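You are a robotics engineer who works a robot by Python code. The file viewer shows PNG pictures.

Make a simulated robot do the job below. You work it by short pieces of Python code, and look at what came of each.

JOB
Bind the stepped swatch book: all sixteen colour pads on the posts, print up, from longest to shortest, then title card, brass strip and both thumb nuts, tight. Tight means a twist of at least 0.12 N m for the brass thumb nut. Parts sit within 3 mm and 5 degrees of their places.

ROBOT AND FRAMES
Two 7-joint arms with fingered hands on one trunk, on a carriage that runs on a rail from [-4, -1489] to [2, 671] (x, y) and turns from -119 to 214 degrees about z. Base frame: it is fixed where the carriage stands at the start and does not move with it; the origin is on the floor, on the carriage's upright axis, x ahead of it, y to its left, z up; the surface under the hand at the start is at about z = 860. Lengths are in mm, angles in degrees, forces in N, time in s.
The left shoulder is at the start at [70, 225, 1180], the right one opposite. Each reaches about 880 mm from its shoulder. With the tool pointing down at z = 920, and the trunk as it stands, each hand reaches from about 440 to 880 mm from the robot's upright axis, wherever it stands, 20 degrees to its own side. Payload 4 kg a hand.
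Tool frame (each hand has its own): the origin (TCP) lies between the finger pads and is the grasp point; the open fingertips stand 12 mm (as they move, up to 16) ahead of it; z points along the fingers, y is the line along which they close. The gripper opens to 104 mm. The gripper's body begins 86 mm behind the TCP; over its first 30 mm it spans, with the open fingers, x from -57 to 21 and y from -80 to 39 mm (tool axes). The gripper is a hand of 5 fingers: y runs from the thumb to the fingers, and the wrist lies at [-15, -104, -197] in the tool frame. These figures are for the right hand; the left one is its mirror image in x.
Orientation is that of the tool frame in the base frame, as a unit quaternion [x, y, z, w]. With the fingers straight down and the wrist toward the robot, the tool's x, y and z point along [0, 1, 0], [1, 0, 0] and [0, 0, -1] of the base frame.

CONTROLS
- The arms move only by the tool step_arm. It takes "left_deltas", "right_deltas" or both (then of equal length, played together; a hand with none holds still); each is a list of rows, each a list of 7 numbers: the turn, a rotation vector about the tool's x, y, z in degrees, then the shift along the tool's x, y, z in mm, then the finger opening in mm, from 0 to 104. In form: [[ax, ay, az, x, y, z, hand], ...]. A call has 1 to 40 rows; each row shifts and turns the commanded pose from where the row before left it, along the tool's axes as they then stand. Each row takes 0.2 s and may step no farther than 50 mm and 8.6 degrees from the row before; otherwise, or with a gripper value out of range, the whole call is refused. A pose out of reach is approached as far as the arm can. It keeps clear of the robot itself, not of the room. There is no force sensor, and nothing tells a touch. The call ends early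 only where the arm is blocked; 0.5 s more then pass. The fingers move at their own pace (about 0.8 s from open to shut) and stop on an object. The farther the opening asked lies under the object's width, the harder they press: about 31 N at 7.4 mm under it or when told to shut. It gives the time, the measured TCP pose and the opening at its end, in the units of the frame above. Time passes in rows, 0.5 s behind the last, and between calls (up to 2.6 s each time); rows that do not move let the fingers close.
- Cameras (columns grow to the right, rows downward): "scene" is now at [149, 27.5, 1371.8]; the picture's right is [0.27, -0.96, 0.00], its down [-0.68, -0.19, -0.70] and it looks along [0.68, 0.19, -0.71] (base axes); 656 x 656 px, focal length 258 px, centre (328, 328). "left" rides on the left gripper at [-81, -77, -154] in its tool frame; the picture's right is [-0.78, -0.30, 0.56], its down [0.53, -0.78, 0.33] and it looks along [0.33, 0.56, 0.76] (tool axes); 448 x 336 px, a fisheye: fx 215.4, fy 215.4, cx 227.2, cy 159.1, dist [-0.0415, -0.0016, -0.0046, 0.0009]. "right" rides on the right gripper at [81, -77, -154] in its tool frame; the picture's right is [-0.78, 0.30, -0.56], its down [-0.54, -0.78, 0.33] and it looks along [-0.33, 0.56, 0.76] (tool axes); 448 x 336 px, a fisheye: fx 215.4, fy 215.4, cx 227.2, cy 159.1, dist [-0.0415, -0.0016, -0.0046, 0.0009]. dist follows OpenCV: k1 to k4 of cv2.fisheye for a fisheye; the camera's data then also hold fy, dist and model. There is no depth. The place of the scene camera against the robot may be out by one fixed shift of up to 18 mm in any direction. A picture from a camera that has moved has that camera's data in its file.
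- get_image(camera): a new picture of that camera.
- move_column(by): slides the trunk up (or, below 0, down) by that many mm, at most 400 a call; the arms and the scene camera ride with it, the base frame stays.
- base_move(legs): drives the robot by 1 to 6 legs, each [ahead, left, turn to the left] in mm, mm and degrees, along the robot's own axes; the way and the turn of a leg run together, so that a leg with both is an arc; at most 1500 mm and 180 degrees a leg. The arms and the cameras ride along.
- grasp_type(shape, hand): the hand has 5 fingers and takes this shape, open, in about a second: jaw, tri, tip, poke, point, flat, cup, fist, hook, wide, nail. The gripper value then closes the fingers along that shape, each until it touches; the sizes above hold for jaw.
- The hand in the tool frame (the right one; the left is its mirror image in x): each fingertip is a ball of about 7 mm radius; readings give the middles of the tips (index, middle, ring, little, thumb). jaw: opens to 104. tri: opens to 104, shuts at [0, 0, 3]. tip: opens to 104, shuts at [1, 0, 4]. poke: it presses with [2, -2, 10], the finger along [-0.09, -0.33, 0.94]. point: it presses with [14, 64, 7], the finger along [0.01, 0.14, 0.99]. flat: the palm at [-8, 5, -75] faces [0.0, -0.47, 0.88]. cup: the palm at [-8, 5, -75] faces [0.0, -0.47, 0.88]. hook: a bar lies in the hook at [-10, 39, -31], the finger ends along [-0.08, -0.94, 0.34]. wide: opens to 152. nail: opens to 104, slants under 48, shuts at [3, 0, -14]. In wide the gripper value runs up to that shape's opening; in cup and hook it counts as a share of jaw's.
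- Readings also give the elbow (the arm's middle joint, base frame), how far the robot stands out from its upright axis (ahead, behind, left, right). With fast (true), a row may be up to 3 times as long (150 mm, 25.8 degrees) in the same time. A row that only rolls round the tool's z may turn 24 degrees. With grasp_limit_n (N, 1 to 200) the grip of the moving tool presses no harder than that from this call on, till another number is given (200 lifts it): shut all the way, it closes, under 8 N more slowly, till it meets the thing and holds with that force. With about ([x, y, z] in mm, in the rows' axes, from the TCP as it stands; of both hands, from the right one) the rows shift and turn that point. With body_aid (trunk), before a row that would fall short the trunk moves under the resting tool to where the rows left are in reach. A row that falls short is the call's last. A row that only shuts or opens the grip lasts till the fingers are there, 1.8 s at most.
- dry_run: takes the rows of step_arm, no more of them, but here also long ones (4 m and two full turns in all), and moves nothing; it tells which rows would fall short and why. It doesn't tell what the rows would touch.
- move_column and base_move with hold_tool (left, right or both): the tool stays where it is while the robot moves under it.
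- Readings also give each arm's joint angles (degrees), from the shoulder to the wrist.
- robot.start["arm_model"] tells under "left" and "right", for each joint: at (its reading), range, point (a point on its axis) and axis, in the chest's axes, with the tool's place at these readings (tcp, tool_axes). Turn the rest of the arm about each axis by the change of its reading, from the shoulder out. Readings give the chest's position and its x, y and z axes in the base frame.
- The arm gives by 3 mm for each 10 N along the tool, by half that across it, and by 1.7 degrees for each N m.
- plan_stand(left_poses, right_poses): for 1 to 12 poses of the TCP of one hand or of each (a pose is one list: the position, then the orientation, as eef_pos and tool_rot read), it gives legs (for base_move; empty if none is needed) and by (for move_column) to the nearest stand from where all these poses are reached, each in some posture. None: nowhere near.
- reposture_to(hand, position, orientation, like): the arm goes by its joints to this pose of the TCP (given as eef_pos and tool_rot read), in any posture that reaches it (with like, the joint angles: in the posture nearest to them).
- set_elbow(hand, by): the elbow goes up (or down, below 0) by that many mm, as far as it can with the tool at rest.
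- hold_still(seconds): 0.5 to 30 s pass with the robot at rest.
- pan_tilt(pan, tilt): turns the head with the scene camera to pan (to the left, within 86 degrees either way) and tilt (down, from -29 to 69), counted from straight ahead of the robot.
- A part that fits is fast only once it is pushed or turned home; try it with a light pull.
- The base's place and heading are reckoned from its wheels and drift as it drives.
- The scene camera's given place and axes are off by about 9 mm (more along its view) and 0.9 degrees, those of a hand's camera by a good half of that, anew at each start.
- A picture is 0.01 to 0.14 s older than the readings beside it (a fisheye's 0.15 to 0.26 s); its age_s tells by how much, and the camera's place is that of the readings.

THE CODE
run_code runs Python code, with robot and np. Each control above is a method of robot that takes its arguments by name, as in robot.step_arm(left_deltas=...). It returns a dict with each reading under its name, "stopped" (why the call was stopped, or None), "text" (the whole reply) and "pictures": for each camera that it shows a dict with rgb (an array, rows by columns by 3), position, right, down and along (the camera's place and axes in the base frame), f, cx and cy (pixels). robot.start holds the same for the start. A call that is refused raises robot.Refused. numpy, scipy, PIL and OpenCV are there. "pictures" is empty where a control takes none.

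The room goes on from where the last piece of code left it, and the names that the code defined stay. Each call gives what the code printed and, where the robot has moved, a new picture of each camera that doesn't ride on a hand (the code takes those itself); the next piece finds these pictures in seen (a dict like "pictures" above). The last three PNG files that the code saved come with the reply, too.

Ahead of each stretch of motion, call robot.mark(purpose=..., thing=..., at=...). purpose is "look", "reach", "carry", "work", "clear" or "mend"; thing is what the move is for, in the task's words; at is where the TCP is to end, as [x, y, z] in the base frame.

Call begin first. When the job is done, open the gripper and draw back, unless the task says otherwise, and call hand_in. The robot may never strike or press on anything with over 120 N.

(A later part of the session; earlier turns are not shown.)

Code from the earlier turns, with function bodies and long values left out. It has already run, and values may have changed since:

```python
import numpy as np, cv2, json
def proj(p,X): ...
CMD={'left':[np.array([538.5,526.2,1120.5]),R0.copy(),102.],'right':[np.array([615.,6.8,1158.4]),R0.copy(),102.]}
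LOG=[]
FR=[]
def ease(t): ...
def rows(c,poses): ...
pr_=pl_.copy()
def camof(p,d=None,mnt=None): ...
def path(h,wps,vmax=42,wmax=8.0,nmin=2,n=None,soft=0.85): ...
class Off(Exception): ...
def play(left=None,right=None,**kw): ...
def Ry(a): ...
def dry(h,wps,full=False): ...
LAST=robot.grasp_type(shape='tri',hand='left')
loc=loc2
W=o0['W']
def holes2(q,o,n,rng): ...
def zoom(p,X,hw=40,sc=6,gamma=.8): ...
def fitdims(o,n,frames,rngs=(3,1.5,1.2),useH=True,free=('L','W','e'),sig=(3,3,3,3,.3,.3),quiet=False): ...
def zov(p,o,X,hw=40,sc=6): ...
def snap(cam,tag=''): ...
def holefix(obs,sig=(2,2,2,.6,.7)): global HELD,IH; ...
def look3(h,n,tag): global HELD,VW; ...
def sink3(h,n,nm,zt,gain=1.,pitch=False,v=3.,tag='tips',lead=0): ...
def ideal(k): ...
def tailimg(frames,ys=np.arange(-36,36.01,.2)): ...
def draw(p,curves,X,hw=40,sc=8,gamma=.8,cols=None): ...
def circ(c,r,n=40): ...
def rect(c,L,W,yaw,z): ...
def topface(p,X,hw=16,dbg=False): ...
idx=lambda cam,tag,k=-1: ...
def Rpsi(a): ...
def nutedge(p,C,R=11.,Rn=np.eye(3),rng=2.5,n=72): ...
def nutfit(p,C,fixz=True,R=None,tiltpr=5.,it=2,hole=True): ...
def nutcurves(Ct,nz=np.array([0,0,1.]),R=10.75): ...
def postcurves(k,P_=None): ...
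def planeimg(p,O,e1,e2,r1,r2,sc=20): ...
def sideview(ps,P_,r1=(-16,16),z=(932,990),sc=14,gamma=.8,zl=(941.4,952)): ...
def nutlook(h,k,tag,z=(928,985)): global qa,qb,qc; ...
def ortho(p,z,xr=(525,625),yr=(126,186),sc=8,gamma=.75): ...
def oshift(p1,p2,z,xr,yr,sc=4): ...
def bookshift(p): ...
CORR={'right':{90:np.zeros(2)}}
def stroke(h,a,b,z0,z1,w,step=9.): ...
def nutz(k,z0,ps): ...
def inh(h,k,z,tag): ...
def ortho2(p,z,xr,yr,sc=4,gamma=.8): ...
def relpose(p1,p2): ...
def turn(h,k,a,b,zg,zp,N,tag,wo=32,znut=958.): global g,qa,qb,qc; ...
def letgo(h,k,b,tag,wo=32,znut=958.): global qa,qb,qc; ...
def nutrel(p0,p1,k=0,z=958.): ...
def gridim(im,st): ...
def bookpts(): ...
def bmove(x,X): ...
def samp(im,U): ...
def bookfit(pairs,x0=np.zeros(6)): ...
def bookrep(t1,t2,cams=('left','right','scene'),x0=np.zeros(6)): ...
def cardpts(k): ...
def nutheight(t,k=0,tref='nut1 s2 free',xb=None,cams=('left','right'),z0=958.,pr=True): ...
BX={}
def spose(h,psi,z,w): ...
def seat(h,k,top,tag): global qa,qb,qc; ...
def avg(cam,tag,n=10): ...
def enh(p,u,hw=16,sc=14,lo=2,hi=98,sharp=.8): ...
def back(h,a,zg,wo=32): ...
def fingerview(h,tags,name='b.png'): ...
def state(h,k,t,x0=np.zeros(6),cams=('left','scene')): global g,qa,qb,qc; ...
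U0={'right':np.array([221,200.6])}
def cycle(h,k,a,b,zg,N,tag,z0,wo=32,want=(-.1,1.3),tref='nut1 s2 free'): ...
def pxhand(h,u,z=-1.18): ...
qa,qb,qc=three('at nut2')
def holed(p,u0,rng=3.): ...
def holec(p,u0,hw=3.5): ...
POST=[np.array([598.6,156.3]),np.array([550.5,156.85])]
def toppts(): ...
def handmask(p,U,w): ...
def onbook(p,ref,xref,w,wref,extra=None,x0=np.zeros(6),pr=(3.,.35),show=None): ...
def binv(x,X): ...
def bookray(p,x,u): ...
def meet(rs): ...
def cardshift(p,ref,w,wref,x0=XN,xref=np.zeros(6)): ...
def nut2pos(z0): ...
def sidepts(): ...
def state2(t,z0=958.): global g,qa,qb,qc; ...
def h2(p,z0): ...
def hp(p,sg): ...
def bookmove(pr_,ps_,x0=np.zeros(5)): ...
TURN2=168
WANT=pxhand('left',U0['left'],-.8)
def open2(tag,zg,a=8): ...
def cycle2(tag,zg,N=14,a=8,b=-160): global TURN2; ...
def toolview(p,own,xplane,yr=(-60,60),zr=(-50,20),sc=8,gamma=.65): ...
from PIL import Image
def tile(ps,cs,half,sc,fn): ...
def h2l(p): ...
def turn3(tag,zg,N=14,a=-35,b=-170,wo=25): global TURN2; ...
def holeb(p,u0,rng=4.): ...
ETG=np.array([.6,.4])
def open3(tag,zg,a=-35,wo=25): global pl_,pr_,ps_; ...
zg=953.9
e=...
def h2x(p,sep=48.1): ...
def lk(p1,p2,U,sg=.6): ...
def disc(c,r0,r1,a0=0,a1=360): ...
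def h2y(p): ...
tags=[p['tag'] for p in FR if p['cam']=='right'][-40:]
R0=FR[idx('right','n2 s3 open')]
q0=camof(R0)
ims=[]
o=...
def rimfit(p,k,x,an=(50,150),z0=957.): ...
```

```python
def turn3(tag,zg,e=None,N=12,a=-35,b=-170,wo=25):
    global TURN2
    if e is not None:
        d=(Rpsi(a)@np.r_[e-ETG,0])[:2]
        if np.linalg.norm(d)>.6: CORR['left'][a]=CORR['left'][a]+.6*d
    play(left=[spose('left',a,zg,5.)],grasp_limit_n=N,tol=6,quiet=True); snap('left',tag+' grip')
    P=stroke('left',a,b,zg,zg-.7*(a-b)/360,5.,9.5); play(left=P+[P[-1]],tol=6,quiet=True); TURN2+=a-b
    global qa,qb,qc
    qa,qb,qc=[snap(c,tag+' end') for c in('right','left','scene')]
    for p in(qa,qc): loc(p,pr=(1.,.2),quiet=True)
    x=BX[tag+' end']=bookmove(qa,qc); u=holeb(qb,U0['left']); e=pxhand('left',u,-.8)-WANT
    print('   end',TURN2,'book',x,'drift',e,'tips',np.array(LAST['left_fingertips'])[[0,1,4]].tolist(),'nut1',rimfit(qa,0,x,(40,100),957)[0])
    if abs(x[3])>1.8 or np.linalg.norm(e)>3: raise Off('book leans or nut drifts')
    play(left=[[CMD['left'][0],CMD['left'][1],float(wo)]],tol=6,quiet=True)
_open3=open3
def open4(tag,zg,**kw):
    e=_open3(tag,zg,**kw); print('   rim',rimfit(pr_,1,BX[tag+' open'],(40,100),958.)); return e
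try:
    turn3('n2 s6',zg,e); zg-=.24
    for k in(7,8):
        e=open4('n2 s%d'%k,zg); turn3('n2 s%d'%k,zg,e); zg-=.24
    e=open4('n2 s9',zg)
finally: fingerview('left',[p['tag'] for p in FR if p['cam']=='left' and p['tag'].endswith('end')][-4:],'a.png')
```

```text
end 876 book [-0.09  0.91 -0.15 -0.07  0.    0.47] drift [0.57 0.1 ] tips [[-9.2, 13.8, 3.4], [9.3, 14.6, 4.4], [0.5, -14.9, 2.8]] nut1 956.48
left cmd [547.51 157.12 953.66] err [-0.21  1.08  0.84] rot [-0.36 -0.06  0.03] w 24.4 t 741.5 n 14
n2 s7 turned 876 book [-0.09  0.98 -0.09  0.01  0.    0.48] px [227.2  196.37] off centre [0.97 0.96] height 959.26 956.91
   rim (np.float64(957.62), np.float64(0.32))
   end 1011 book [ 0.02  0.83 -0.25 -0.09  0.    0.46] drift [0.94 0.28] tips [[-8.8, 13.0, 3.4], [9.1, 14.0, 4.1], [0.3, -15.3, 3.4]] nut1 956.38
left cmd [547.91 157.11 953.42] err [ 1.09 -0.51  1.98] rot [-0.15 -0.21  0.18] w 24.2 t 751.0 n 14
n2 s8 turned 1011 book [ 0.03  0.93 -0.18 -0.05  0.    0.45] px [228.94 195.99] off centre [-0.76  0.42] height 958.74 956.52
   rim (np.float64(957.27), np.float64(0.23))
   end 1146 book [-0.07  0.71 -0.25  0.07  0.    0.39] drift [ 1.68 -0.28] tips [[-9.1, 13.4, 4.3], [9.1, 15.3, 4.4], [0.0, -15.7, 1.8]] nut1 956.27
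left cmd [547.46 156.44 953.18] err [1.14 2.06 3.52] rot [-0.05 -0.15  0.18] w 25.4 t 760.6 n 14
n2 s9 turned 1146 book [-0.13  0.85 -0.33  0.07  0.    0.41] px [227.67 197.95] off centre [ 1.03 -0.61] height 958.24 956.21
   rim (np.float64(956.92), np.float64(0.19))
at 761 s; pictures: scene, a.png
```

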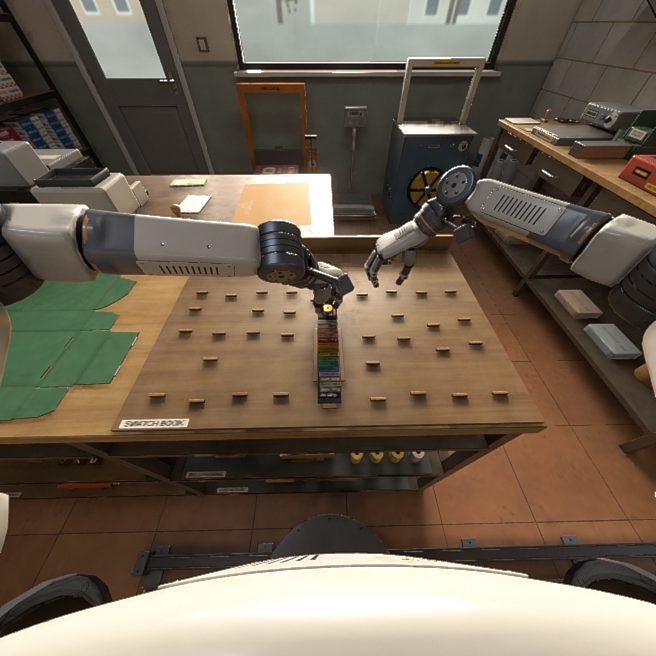

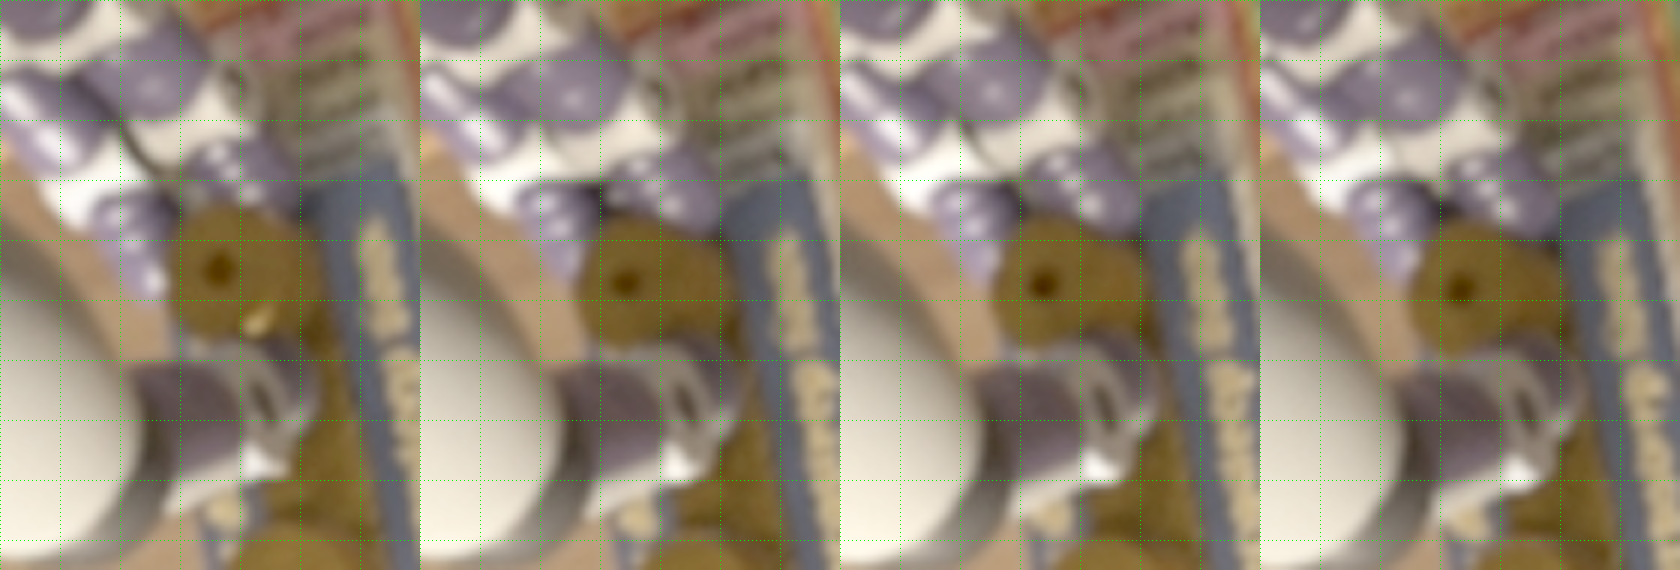

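```python
def seg3(tag,zg,e=None,N=14,a=-35,bs=(-62,-89,-116,-143,-170),wo=25):
    global TURN2,qb,PSI
    if e is not None:
        d=(Rpsi(a)@np.r_[e-ETG,0])[:2]
        if np.linalg.norm(d)>.6: CORR['left'][a]=CORR['left'][a]+.6*d
    play(left=[spose('left',a,zg,5.)],grasp_limit_n=N,tol=6,quiet=True); snap('left',tag+' grip'); print('   grip tips',np.array(LAST['left_fingertips'])[[0,1,4]].tolist())
    PSI=a
    for b in bs:
        P=stroke('left',PSI,b,zg-.7*(a-PSI)/360,zg-.7*(a-b)/360,5.,9.5); play(left=P,tol=6,quiet=True); TURN2+=PSI-b; PSI=b
        qb=snap('left','%s %d'%(tag,b)); u=holeb(qb,U0['left']); e=pxhand('left',u,-.8)-WANT; T=np.array(LAST['left_fingertips'])[[0,1,4]]
        print('   ',b,TURN2,'drift',e,'tips',T.tolist())
        if T[2,0]<-1.1 or (T[0,0]+T[1,0])/2-T[2,0]>1.8 or np.linalg.norm(e-ETG)>2.5: return True
    play(left=[[CMD['left'][0],CMD['left'][1],float(wo)]],tol=6,quiet=True)
    return False
try: tight=seg3('n2 s9',zg,e)
finally: fingerview('left',[p['tag'] for p in FR if p['cam']=='left'][-4:],'a.png')
print(tight)
```

```text
grip tips [[-9.3, 12.8, 3.8], [8.7, 15.2, 3.9], [-0.3, -14.0, 3.1]]
    -62 1173 drift [0.27 0.44] tips [[-8.6, 14.5, 4.4], [8.7, 15.2, 3.9], [0.5, -14.2, 3.2]]
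    -89 1200 drift [ 0.62 -0.02] tips [[-9.2, 12.9, 4.2], [8.9, 13.9, 4.0], [0.5, -14.2, 3.2]]
    -116 1227 drift [0.29 0.43] tips [[-9.2, 12.9, 4.2], [8.9, 13.9, 4.0], [0.8, -14.5, 3.0]]
    -143 1254 drift [1.04 0.33] tips [[-9.2, 12.9, 4.2], [9.5, 14.8, 3.8], [0.8, -14.5, 3.0]]
    -170 1281 drift [ 0.69 -0.07] tips [[-9.2, 12.9, 4.2], [9.3, 15.1, 2.6], [0.6, -13.8, 2.8]]
False
at 771 s; pictures: scene, a.png
```

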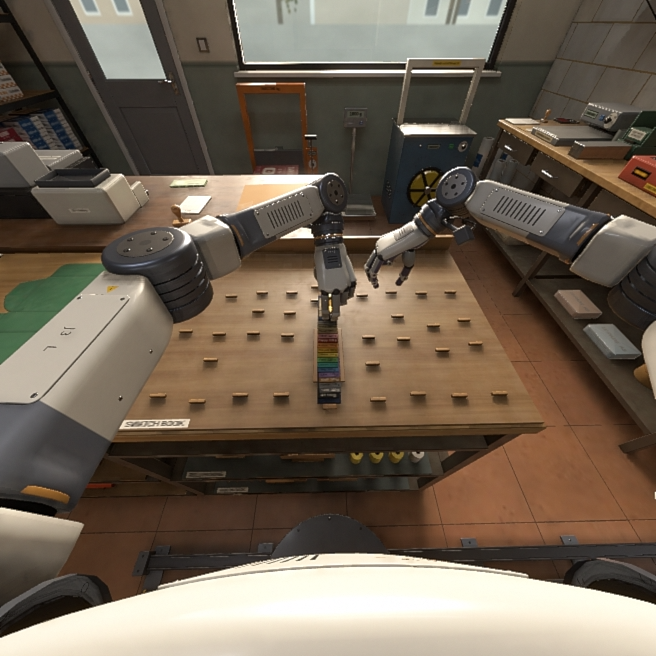

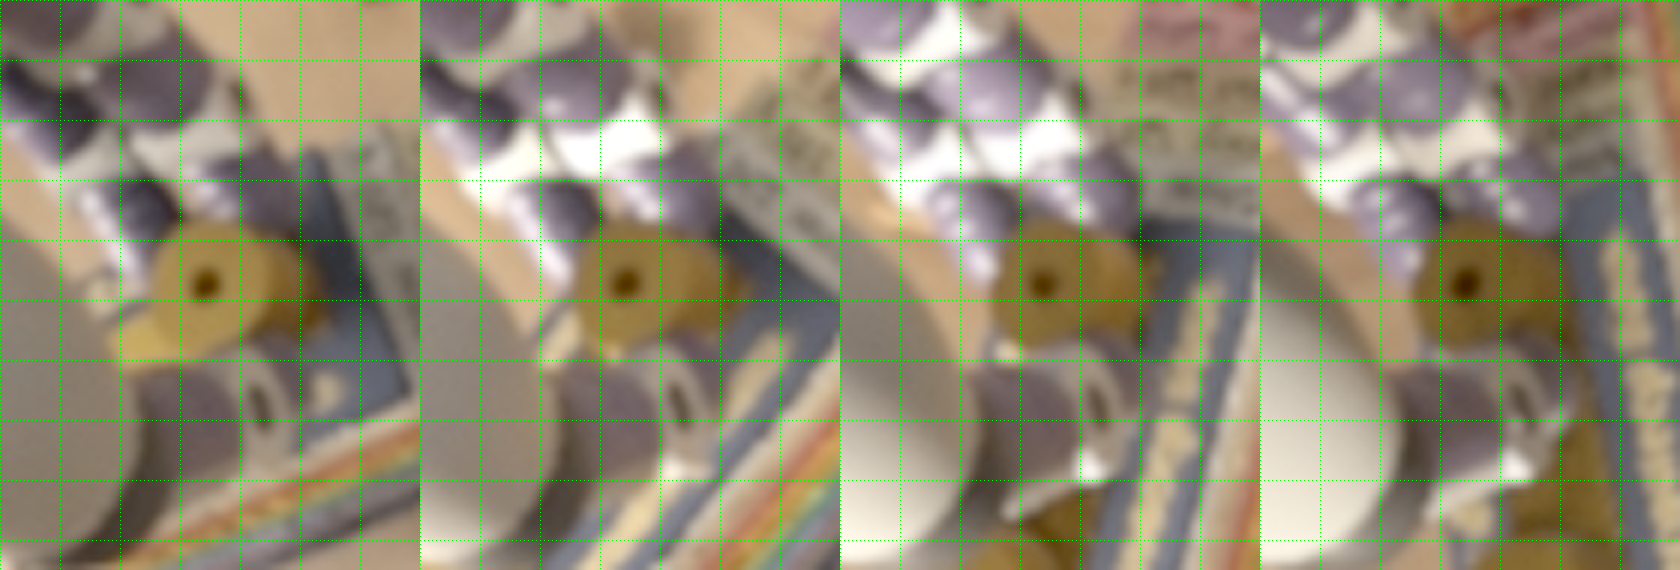

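```python
zg-=.26
try:
    e=open4('n2 s10',zg); tight=seg3('n2 s10',zg,e)
finally: fingerview('left',[p['tag'] for p in FR if p['cam']=='left'][-4:],'a.png')
print(tight)
```

```text
left cmd [547.11 157.   952.92] err [1.89 0.5  1.88] rot [-0.15  0.05  0.28] w 25.0 t 774.3 n 14
n2 s10 turned 1281 book [-0.01  0.78 -0.09  0.03  0.    0.26] px [228.59 197.51] off centre [ 0.05 -0.69] height 958.34 956.46
   rim (np.float64(956.81), np.float64(0.09))
   grip tips [[-8.9, 13.9, 4.0], [9.2, 15.1, 4.5], [-0.9, -15.0, 3.1]]
    -62 1308 drift [ 0.11 -0.46] tips [[-8.9, 13.2, 4.5], [8.7, 13.8, 3.8], [-0.2, -14.8, 2.8]]
    -89 1335 drift [ 0.29 -0.02] tips [[-8.4, 13.6, 4.0], [8.9, 14.1, 4.6], [-0.9, -13.6, 3.0]]
    -116 1362 drift [-0.01  0.17] tips [[-8.4, 13.6, 4.0], [7.9, 14.0, 4.0], [-0.1, -14.1, 2.9]]
    -143 1389 drift [-0.01 -0.11] tips [[-8.4, 13.6, 4.0], [8.1, 14.8, 4.0], [1.2, -14.7, 2.3]]
    -170 1416 drift [-0.13  0.11] tips [[-8.4, 13.6, 4.0], [8.1, 14.8, 4.0], [0.2, -13.9, 3.1]]
False
at 785 s; pictures: scene, a.png
```

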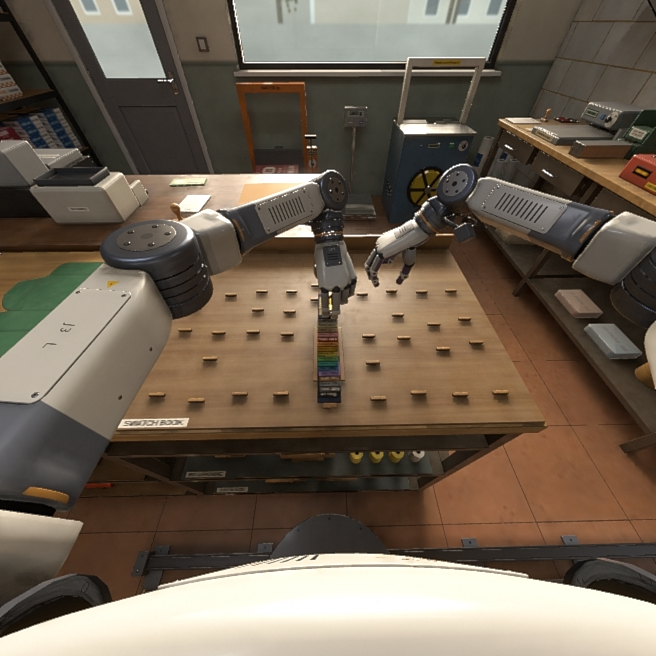

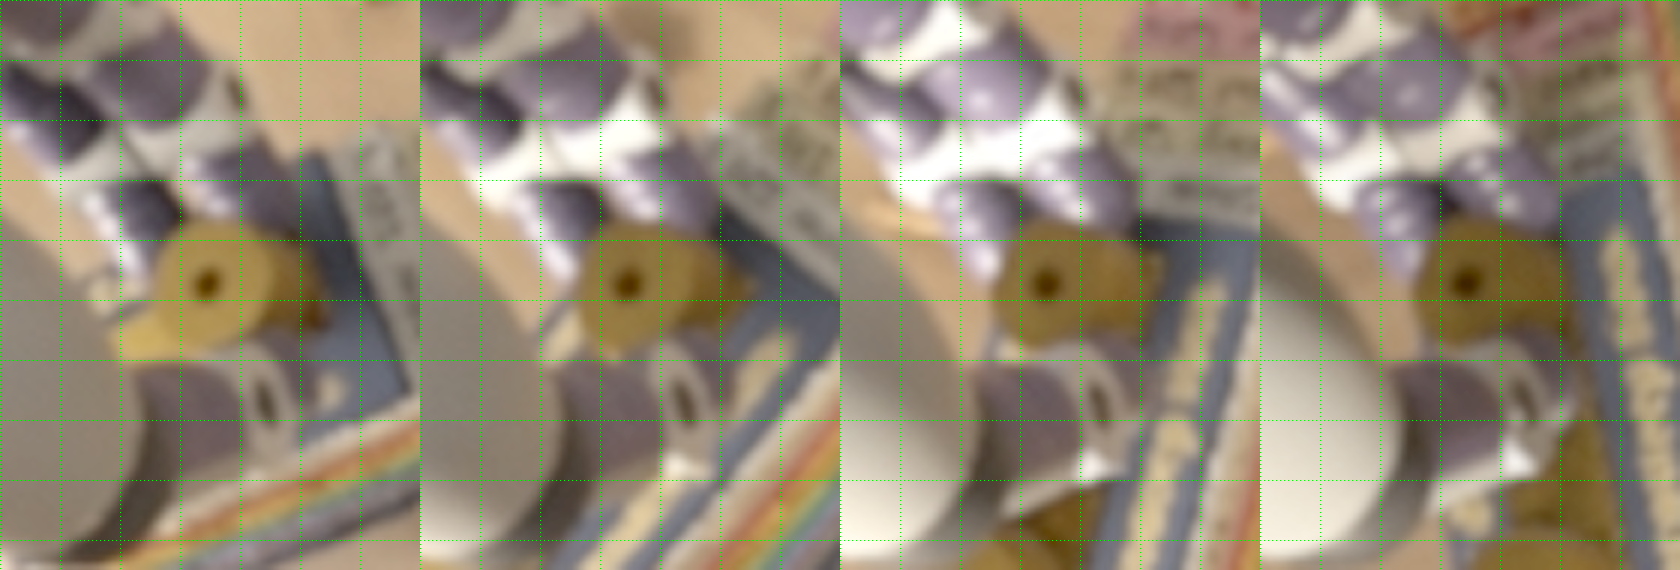

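```python
zg-=.26
try:
    e=open4('n2 s11',zg); tight=seg3('n2 s11',zg,e)
finally: fingerview('left',[p['tag'] for p in FR if p['cam']=='left'][-4:],'a.png')
print(tight)
```

```text
left cmd [546.38 157.1  952.66] err [ 1.92 -0.7   2.94] rot [-0.04 -0.41  0.28] w 25.3 t 787.9 n 14
n2 s11 turned 1416 book [ 0.13  0.35  0.04 -0.07  0.    0.19] px [228.6  196.93] off centre [-0.14 -0.21] height 957.82 956.98
   rim (np.float64(956.66), np.float64(0.11))
   grip tips [[-9.2, 14.2, 3.2], [8.5, 13.8, 4.0], [0.2, -14.8, 2.5]]
    -62 1443 drift [-0.21 -0.02] tips [[-7.5, 13.6, 3.8], [8.4, 13.1, 4.1], [-0.2, -15.3, 3.2]]
    -89 1470 drift [-0.69  0.07] tips [[-9.6, 14.6, 3.8], [10.1, 12.1, 4.2], [-3.7, -13.7, 3.2]]
True
at 792 s; pictures: scene, a.png
```

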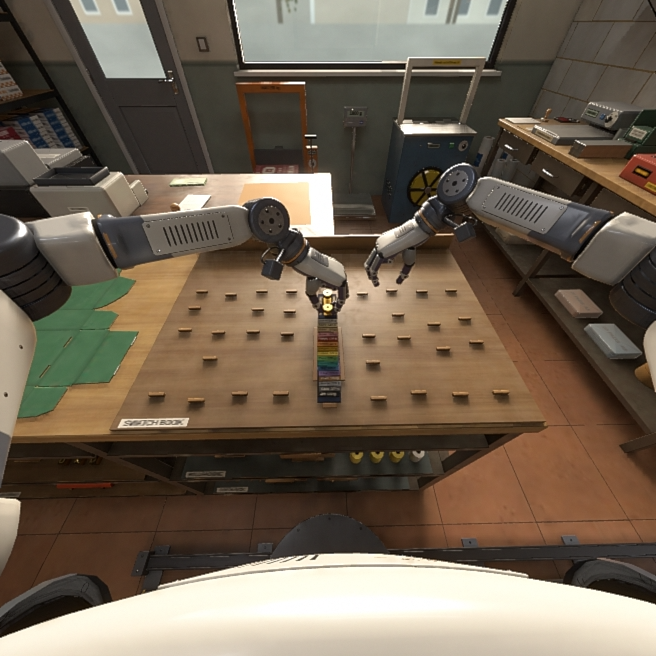

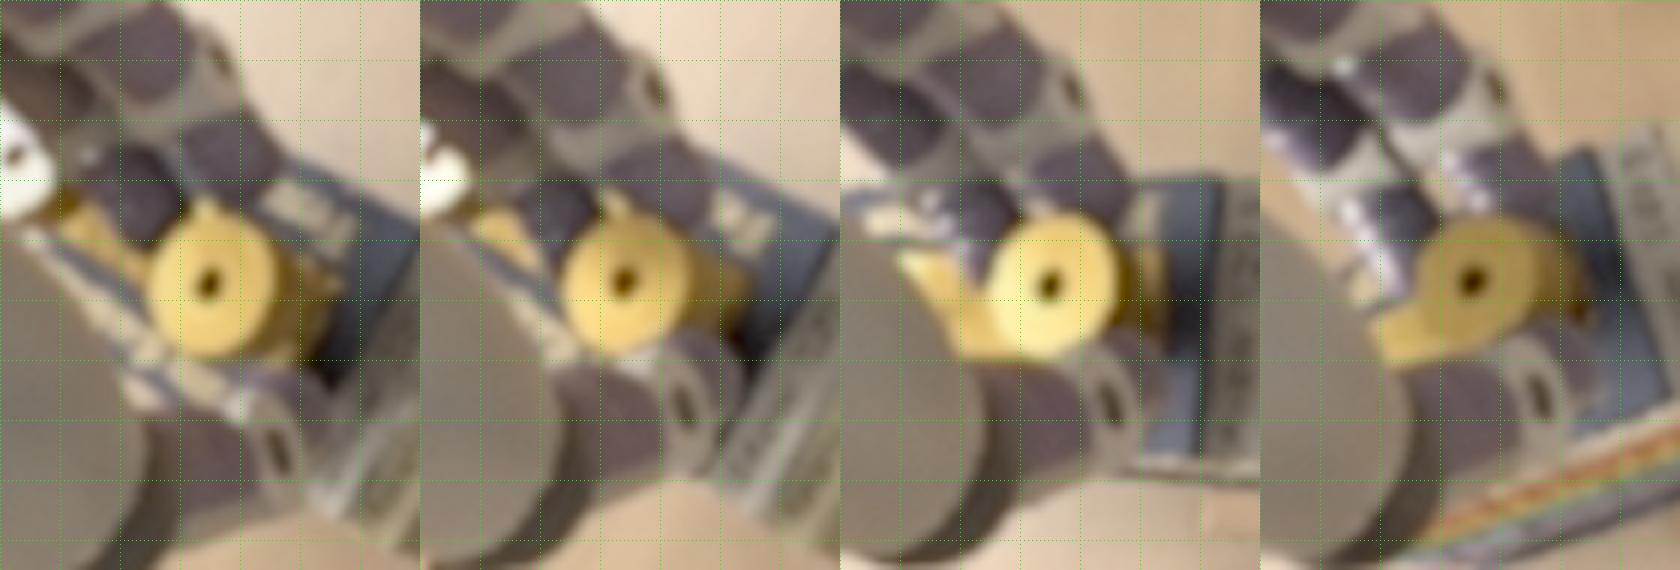

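```python
LA=[avg(c,'n2 s11 load',10) for c in('left','right','scene')]
print(LAST['left_fingertips'],LOG[-1])
for p in LA[1:]: loc(p,pr=(1.,.2),quiet=True)
print(bookmove(LA[1],LA[2]))
Image.fromarray(np.hstack([cv2.resize(LA[0]['avg'].astype(np.uint8),None,fx=2,fy=2),cv2.resize(LA[1]['avg'].astype(np.uint8),None,fx=2,fy=2)])).save('a.png')
```

```text
[[-9.6, 14.6, 3.8], [10.1, 12.1, 4.2], [25.1, -4.5, -65.2], [37.0, -6.4, -71.1], [-3.7, -13.7, 3.2]] ('left', array([549.09, 158.26, 952.55]), array([1.71, 1.34, 2.05]), array([-0.23, -0.  ,  0.49]))
[ 0.09  0.63 -0.07  0.11  0.    0.16]
at 792 s; pictures: a.png
```

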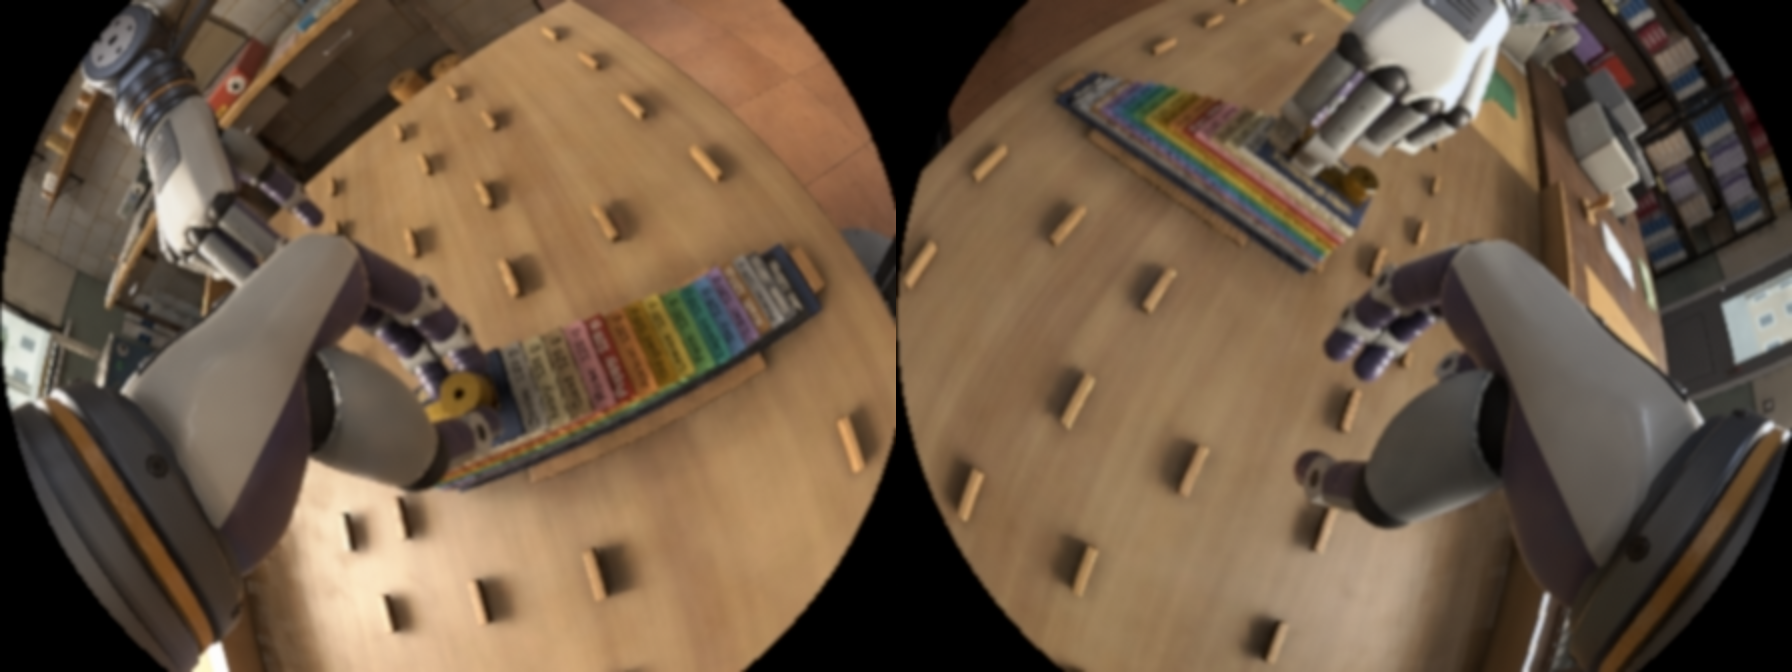

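```python
z_=CMD['left'][0][2]
play(left=stroke('left',-89,-101,z_,z_,5.,6),tol=6); TURN2+=12; PSI=-101
LB=[avg(c,'n2 s11 load2',10) for c in('left','right','scene')]
for p in LB[1:]: loc(p,pr=(1.,.2),quiet=True)
print(np.array(LAST['left_fingertips'])[[0,1,4]].tolist(),bookmove(LB[1],LB[2]),pxhand('left',holeb(LB[0],U0['left']),-.8)-WANT)
fingerview('left',['n2 s10 -89','n2 s11 load','n2 s10 -116','n2 s11 load2'],'a.png')
for a_,b_ in[('nut1 s14 25','nut1 s14 free'),('nut1 s15 -3','nut1 s15 free'),('nut1 s16 22','nut1 s16 free'),('nut1 s16 open','nut1 s16 grip'),('nut1 s14 open','nut1 s14 grip')]:
    try: print(a_,relpose(FR[idx('right',a_)],FR[idx('right',b_)]))
    except Exception as ex: print(a_,ex)
fingerview('right',['nut1 s14 grip','nut1 s14 25','nut1 s15 -3','nut1 s16 22'],'b.png')
```

```text
left cmd [549.42 158.24 952.55] err [ 3.68 -0.14  1.75] rot [ 0.1  -0.12  0.22] w 11.4 t 793.4 n 4
[[-10.0, 14.9, 3.6], [9.5, 11.0, 3.2], [8.4, -11.3, 0.5]] [-0.45  0.84  0.09  0.05  0.    0.27] [-2.75  0.16]
nut1 s14 25 (array([-0.7 ,  0.26,  1.9 , -0.07, -0.71, -0.12]), np.float64(0.030117567229100403), 45, np.float64(0.12050299700496225))
nut1 s15 -3 (array([-0.02,  0.49, -0.83,  0.07,  0.29, -0.12]), np.float64(0.03634787522380147), 39, np.float64(0.07808324471330508))
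nut1 s16 22 (array([ 1.29, -1.53, -0.23, -0.18,  0.16, -0.2 ]), np.float64(0.028955069766687814), 45, np.float64(0.06145504660339789))
nut1 s16 open (array([-0.38,  1.38, -1.  , -0.07,  0.26,  0.11]), np.float64(0.016273214834538516), 45, np.float64(0.1032882025438937))
nut1 s14 open (array([-0.64,  0.6 , -3.85, -0.18,  0.53, -0.02]), np.float64(0.02126266224150792), 47, np.float64(0.28015404018685075))
at 793 s; pictures: scene, a.png, b.png
```

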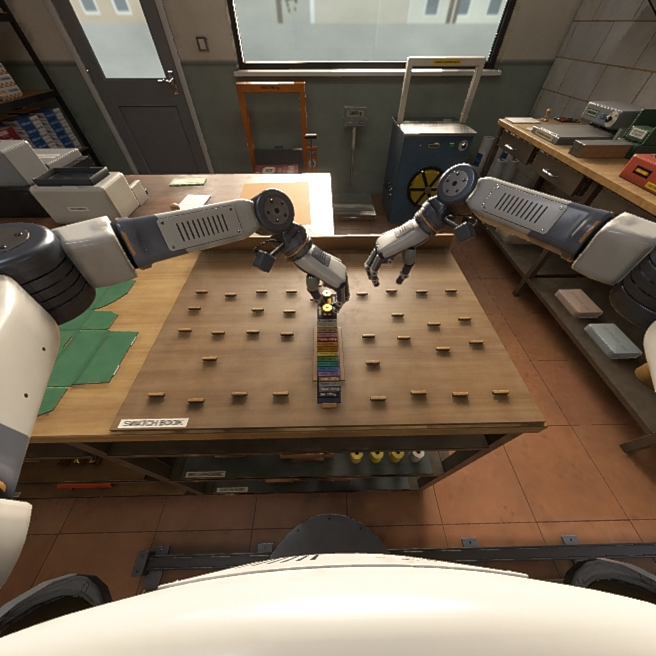

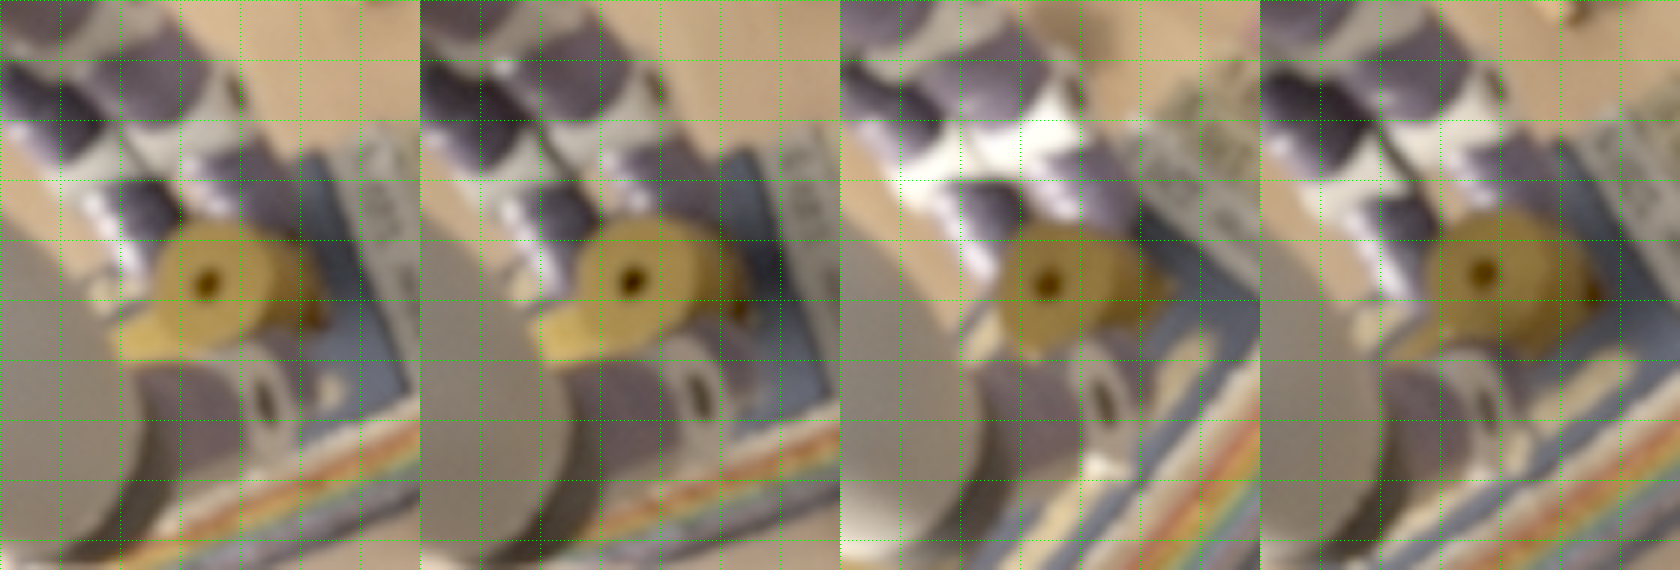

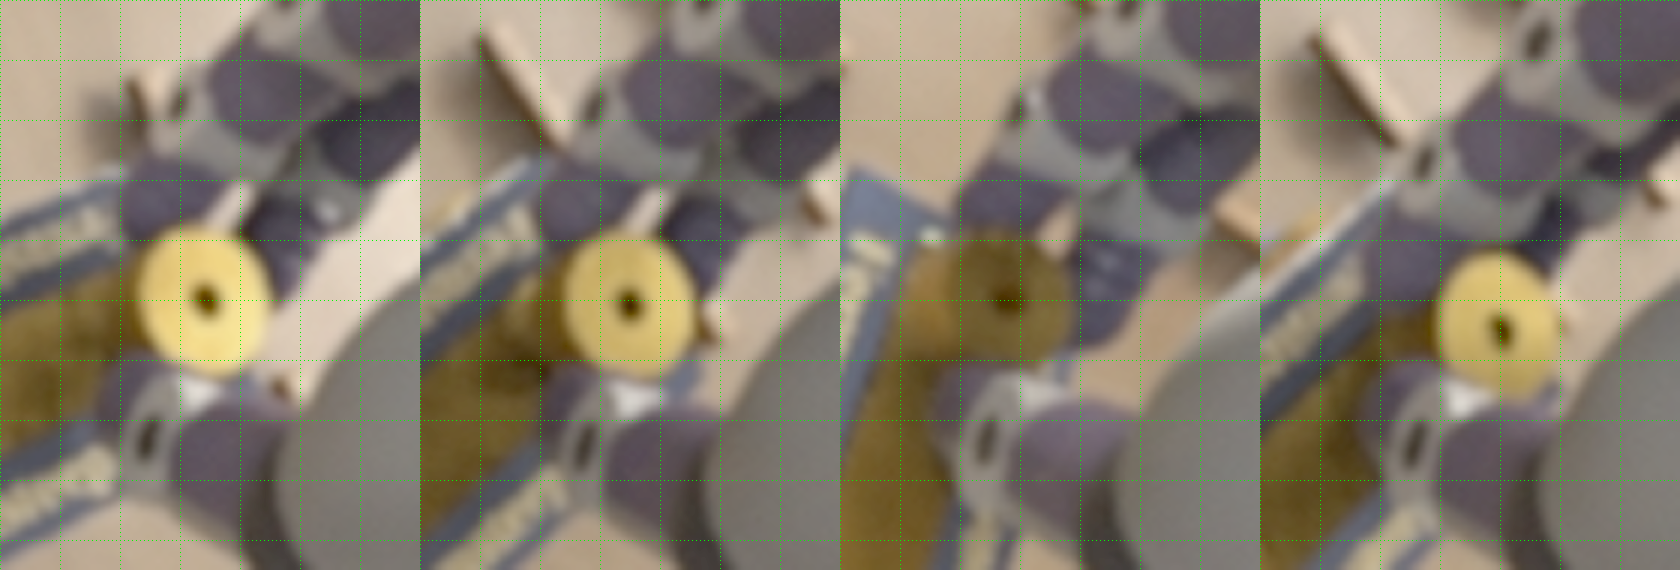

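```python
play(left=[[CMD['left'][0],CMD['left'][1],28.]]*2,tol=6)
LC=[avg(c,'n2 s11 free',10) for c in('left','right','scene')]
for p in LC[1:]: loc(p,pr=(1.,.2),quiet=True)
x=BX['n2 s11 free']=bookmove(LC[1],LC[2])
print(np.array(LAST['left_fingertips'])[[0,1,4]].tolist(),x,pxhand('left',holeb(LC[0],U0['left']),-.8)-WANT)
for p in(LA[0],LB[0],LC[0]): p['rgb']=p['avg'].round().astype(np.uint8)
print('spring back',relpose(LB[0],LC[0]))
tile([LC[1],LC[0],LC[2]],[(565,157,950)]*3,[60,70,40],560,'t.png')
```

```text
left cmd [549.42 158.24 952.55] err [2.58 0.66 2.85] rot [ 0.11 -0.01  0.09] w 27.9 t 795.1 n 2
[[-9.2, 21.4, 4.4], [8.6, 20.5, 4.4], [0.2, -21.8, 2.7]] [-0.61  0.77 -0.    0.1   0.    0.24] [-1.98  0.38]
spring back (array([-1.31,  0.27,  0.52,  0.29, -0.08, -0.43]), np.float64(0.014346932603485256), 31, np.float64(0.09470257278628841))
at 795 s; pictures: scene, t.png
```

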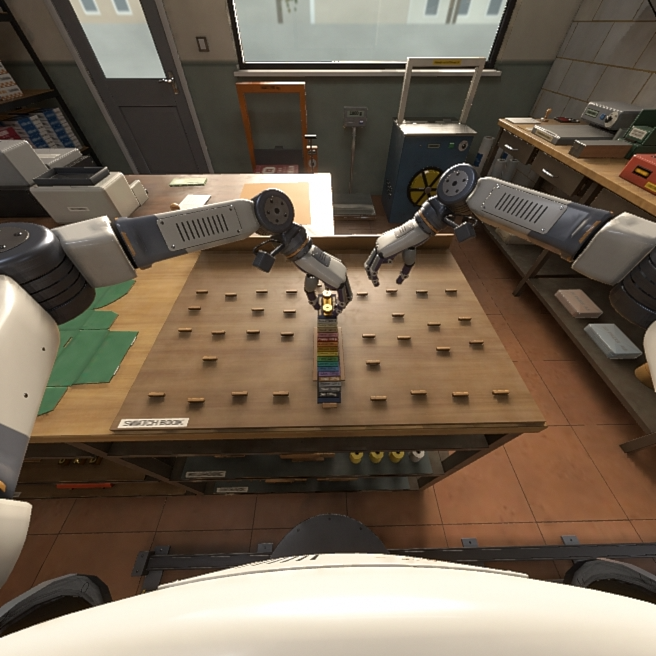

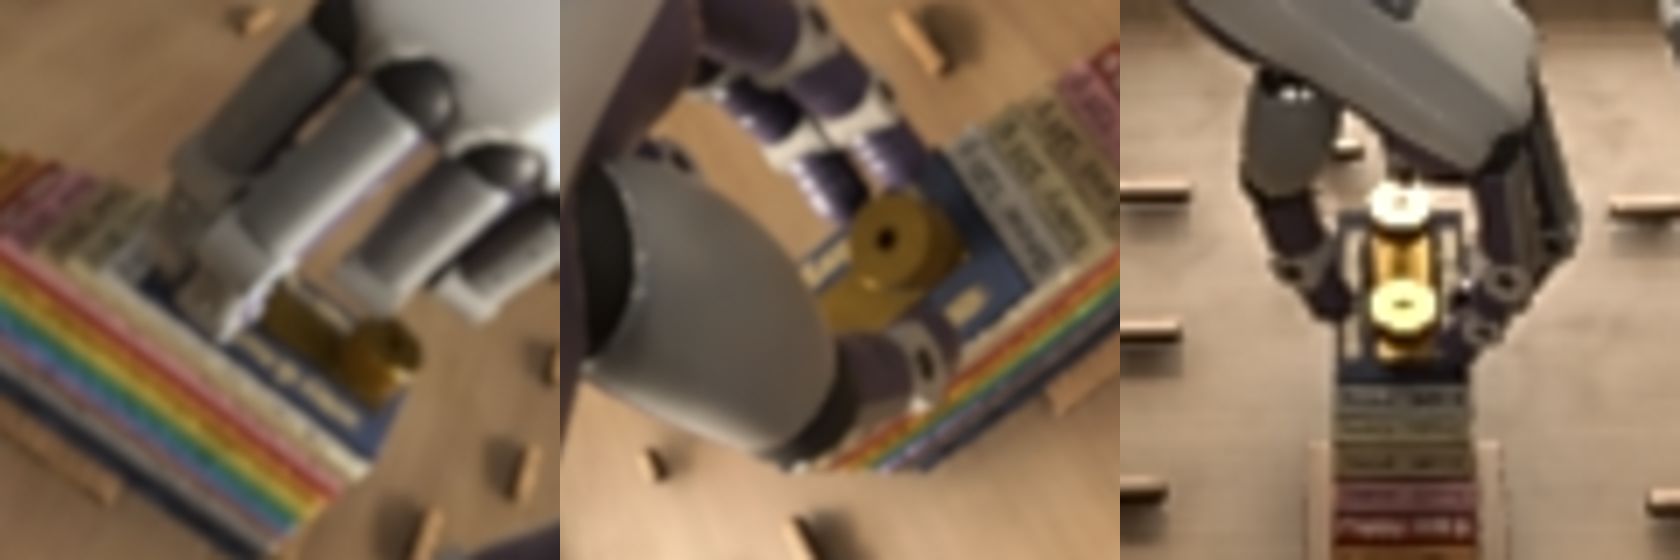

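```python
def lpose(k,psi,L,w,d=np.zeros(3),pin=np.array([0,0,3.5])):
    Rm=Rpsi(psi)@Ry(L); return [np.r_[POST[k],951.3]+d-Rm@pin,Rm,float(w)]
print(Ry(50))
for L in(45,55,65):
  for k in(1,0):
    W=[lpose(k,-85,L*.6,30,[0,0,22]),lpose(k,-75,L,30,[0,0,10]),lpose(k,-75,L,30),lpose(k,-110,L,30)]
    print(L,k,dry('left',W))
print(dry('left',[lpose(1,-30,-10,30,[0,0,40]),lpose(1,30,-40,30,[0,0,40]),lpose(1,70,-50,30),lpose(1,40,-50,30)]))
print(dry('left',W,True))
print(LAST['left_joint angles'],LAST['left_elbow'],[(j['range']) for j in robot.start['arm_model']['left']['joints']] if 'joints' in robot.start['arm_model']['left'] else robot.start['arm_model']['left'])
```

```text
[[ 0.64  0.    0.77]
 [ 0.    1.    0.  ]
 [-0.77  0.    0.64]]
Traceback (most recent call last):
  File "code400", line 7, in <module>
    print(L,k,dry('left',W))
              ~~~^^^^^^^^^^
  File "code163", line 2, in dry
    P=path(h,wps,vmax=48,wmax=8.3,soft=0.)
  File "code32", line 14, in path
    rw=np.array(rows(K[0],out))
                ~~~~^^^^^^^^^^
  File "code10", line 26, in rows
    o.append([float(v) for v in np.r_[np.degrees(Rot.from_matrix(c[1].T@k[1]).as_rotvec()),c[1].T@(k[0]-c[0]),k[2]]]); c=k
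                                                 ~~~~~~~~~~~~~~~^^^^^^^^^^^^^
<run_path>.BrokenOff: this piece has run for an hour
at 795 s; pictures: none, as the robot has not moved
```

```python
import time,datetime; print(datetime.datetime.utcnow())
from scipy.interpolate import PchipInterpolator
def lp(v):
    """v = [x,y,z of pinch point, psi, lean, w]"""
    Rm=Rpsi(v[3])@Ry(v[4]); return [np.array(v[:3],float)-Rm@PIN,Rm,float(v[5])]
PIN=np.array([0,0,3.5])
def lpath(K,vmax=35,wmax=7.5,nmin=2,soft=.8):
    K=np.array(K,float); d=np.maximum(np.maximum(np.linalg.norm(np.diff(K[:,:3],axis=0),axis=1)/vmax,np.linalg.norm(np.diff(K[:,3:5],axis=0),axis=1)/wmax),1e-3)
    u=np.r_[0,np.cumsum(d)]; f=PchipInterpolator(u,K)
    for N in range(max(nmin,int(u[-1]*1.25)+1),41):
        t=np.arange(1,N+1)/N; t=(1-soft)*t+soft*ease(t); out=[lp(v) for v in f(t*u[-1])]
        rw=np.array(rows(lp(K[0]),out))
        if np.linalg.norm(rw[:,:3],axis=1).max()<8.4 and np.linalg.norm(rw[:,3:6],axis=1).max()<48: return out
    raise Off('path too long')
_path0=path
def path(h,wps,**kw):
    assert all(abs(Rm[2,2]+1)<1e-3 for _,Rm,_ in wps) and abs(CMD[h][1][2,2]+1)<1e-3,'use lpath'
    return _path0(h,wps,**kw)
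V=np.r_[CMD['left'][0]+CMD['left'][1]@PIN,-101,0,28]; print(V)
def ldry(K):
    P=lpath(K,soft=0.)
    try: return len(P),robot.dry_run(left_deltas=rows(CMD['left'],P))['text'][:420]
    except robot.Refused as e: return 'REF '+str(e)
for L in(45,60):
  for k in(1,0):
    c=np.r_[POST[k],951.3]
    print(L,k,ldry([V,[*(c+[0,0,22]),-85,L*.6,28],[*c,-75,L,28],[*c,-110,L,28]]))
c=np.r_[POST[1],951.3]
print('A',ldry([V,[*(c+[0,0,40]),-30,-10,28],[*(c+[0,0,40]),30,-40,28],[*c,70,-50,28],[*c,40,-50,28]]))
print(LAST['left_joint angles'],LAST['left_elbow']); print(robot.start['arm_model']['left'])
```

```text
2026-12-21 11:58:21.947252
[ 549.42  158.24  949.05 -101.      0.     28.  ]
45 1 (19, 'every row is in reach\nleft fingertips at the last pose, as now bent (base frame): [[540.0, 140.0, 947.0], [552.0, 135.0, 960.0], [532.0, 172.0, 1014.0], [536.0, 172.0, 1027.0], [560.0, 178.0, 954.0]]')
45 0 (19, 'every row is in reach\nleft fingertips at the last pose, as now bent (base frame): [[588.0, 139.0, 947.0], [600.0, 135.0, 960.0], [580.0, 172.0, 1014.0], [585.0, 171.0, 1027.0], [608.0, 178.0, 954.0]]')
60 1 (21, 'every row is in reach\nleft fingertips at the last pose, as now bent (base frame): [[542.0, 139.0, 946.0], [550.0, 136.0, 962.0], [518.0, 177.0, 1005.0], [519.0, 178.0, 1019.0], [560.0, 178.0, 954.0]]')
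60 0 (21, 'every row is in reach\nleft fingertips at the last pose, as now bent (base frame): [[589.0, 138.0, 946.0], [598.0, 135.0, 962.0], [566.0, 177.0, 1006.0], [567.0, 177.0, 1019.0], [607.0, 178.0, 954.0]]')
Traceback (most recent call last):
  File "code401", line 29, in <module>
    print('A',ldry([V,[*(c+[0,0,40]),-30,-10,28],[*(c+[0,0,40]),30,-40,28],[*c,70,-50,28],[*c,40,-50,28]]))
              ~~~~^^^^^^^^^^^^^^^^^^^^^^^^^^^^^^^^^^^^^^^^^^^^^^^^^^^^^^^^^^^^^^^^^^^^^^^^^^^^^^^^^^^^^^^^
  File "code401", line 21, in ldry
    P=lpath(K,soft=0.)
  File "code401", line 14, in lpath
    raise Off('path too long')
Off: path too long
at 795 s; pictures: scene
```

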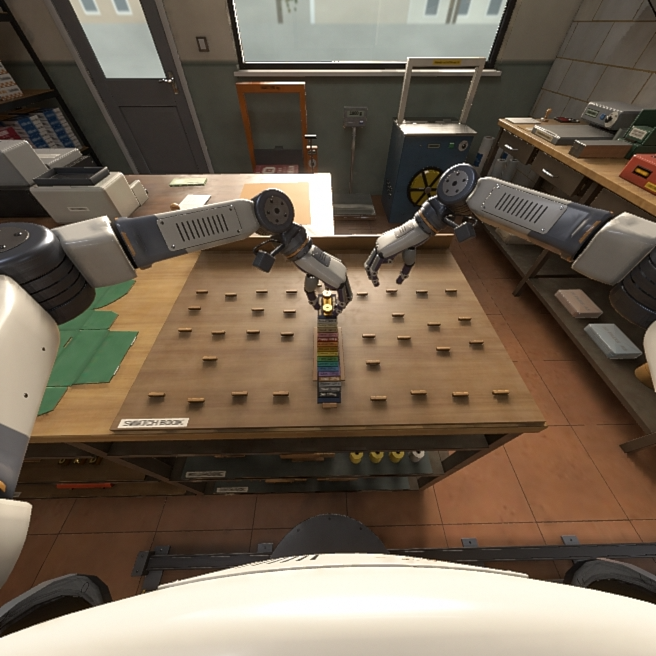

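```python
def lgo(K,**kw):
    global V
    vm=kw.pop('vmax',35); wm=kw.pop('wmax',7.5)
    r=play(left=lpath([V]+K,vm,wm),tol=7,**kw); V=np.array(K[-1],float); return r
robot.mark(purpose="reach",thing="second brass thumb nut",at=[546,157,952])
lgo([[548.8,157.8,962,-96,12,28],[548.2,157.2,970,-75,55,28]])
LAST=robot.grasp_type(shape='tip',hand='left'); CMD['left'][2]=104.; V[5]=104
print(LAST['text'])
g=[avg(c,'tip hover',4) for c in('right','left','scene')]
for p in g: loc(p,pr=(1.,.2),quiet=True)
Image.fromarray(np.hstack([cv2.resize(g[1]['avg'].astype(np.uint8),None,fx=2,fy=2),cv2.resize(g[0]['avg'].astype(np.uint8),None,fx=2,fy=2)])).save('a.png')
```

```text
left cmd [545.43 156.46 972.01] err [1.67 0.94 3.69] rot [-0.09 -0.06  0.37] w 27.9 t 797.7 n 11
clock: 798.6
left_eef_pos: [547.0, 157.4, 975.7]
left_tool_rot: [0.879, 0.118, 0.458, -0.061]
left_width: 95.9
left_shape: tip
left_fingertips: [[-2.0, 56.2, 3.4], [9.1, -3.9, -42.9], [24.9, -7.0, -55.2], [37.2, -7.8, -62.7], [1.1, -58.1, 2.3]]
left_joint angles: [89.1, 28.8, -104.4, 122.4, 15.9, -64.5, 23.8]
left_elbow: [376.0, 529.8, 1170.5]
right_eef_pos: [627.1, 10.9, 968.4]
right_tool_rot: [0.002, 1.0, 0.001, 0.001]
right_width: 37.5
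right_shape: tri
right_fingertips: [[9.2, 27.1, 2.9], [-9.2, 26.6, 3.8], [-25.6, -7.4, -56.3], [-36.1, -9.0, -62.4], [0.4, -27.8, 3.6]]
right_joint angles: [90.1, 35.3, -93.0, 67.5, 124.3, -68.8, -64.7]
right_elbow: [359.0, -248.4, 1178.8]
trunk travel left (down, up): [-674.0, 266.0]
robot x, y, heading: [0.6, 157.6, 0.0]
stands out: [690.0, 228.0, 732.0, 1869.0]
chest position: [1.3, 159.5, 1179.4]
chest axes: [[1.0, -0.0008, 0.0], [0.0008, 1.0, 0.0], [0.0, 0.0, 1.0]]
head pan, tilt: [0.1, 49.9]
at 799 s; pictures: scene, a.png
```

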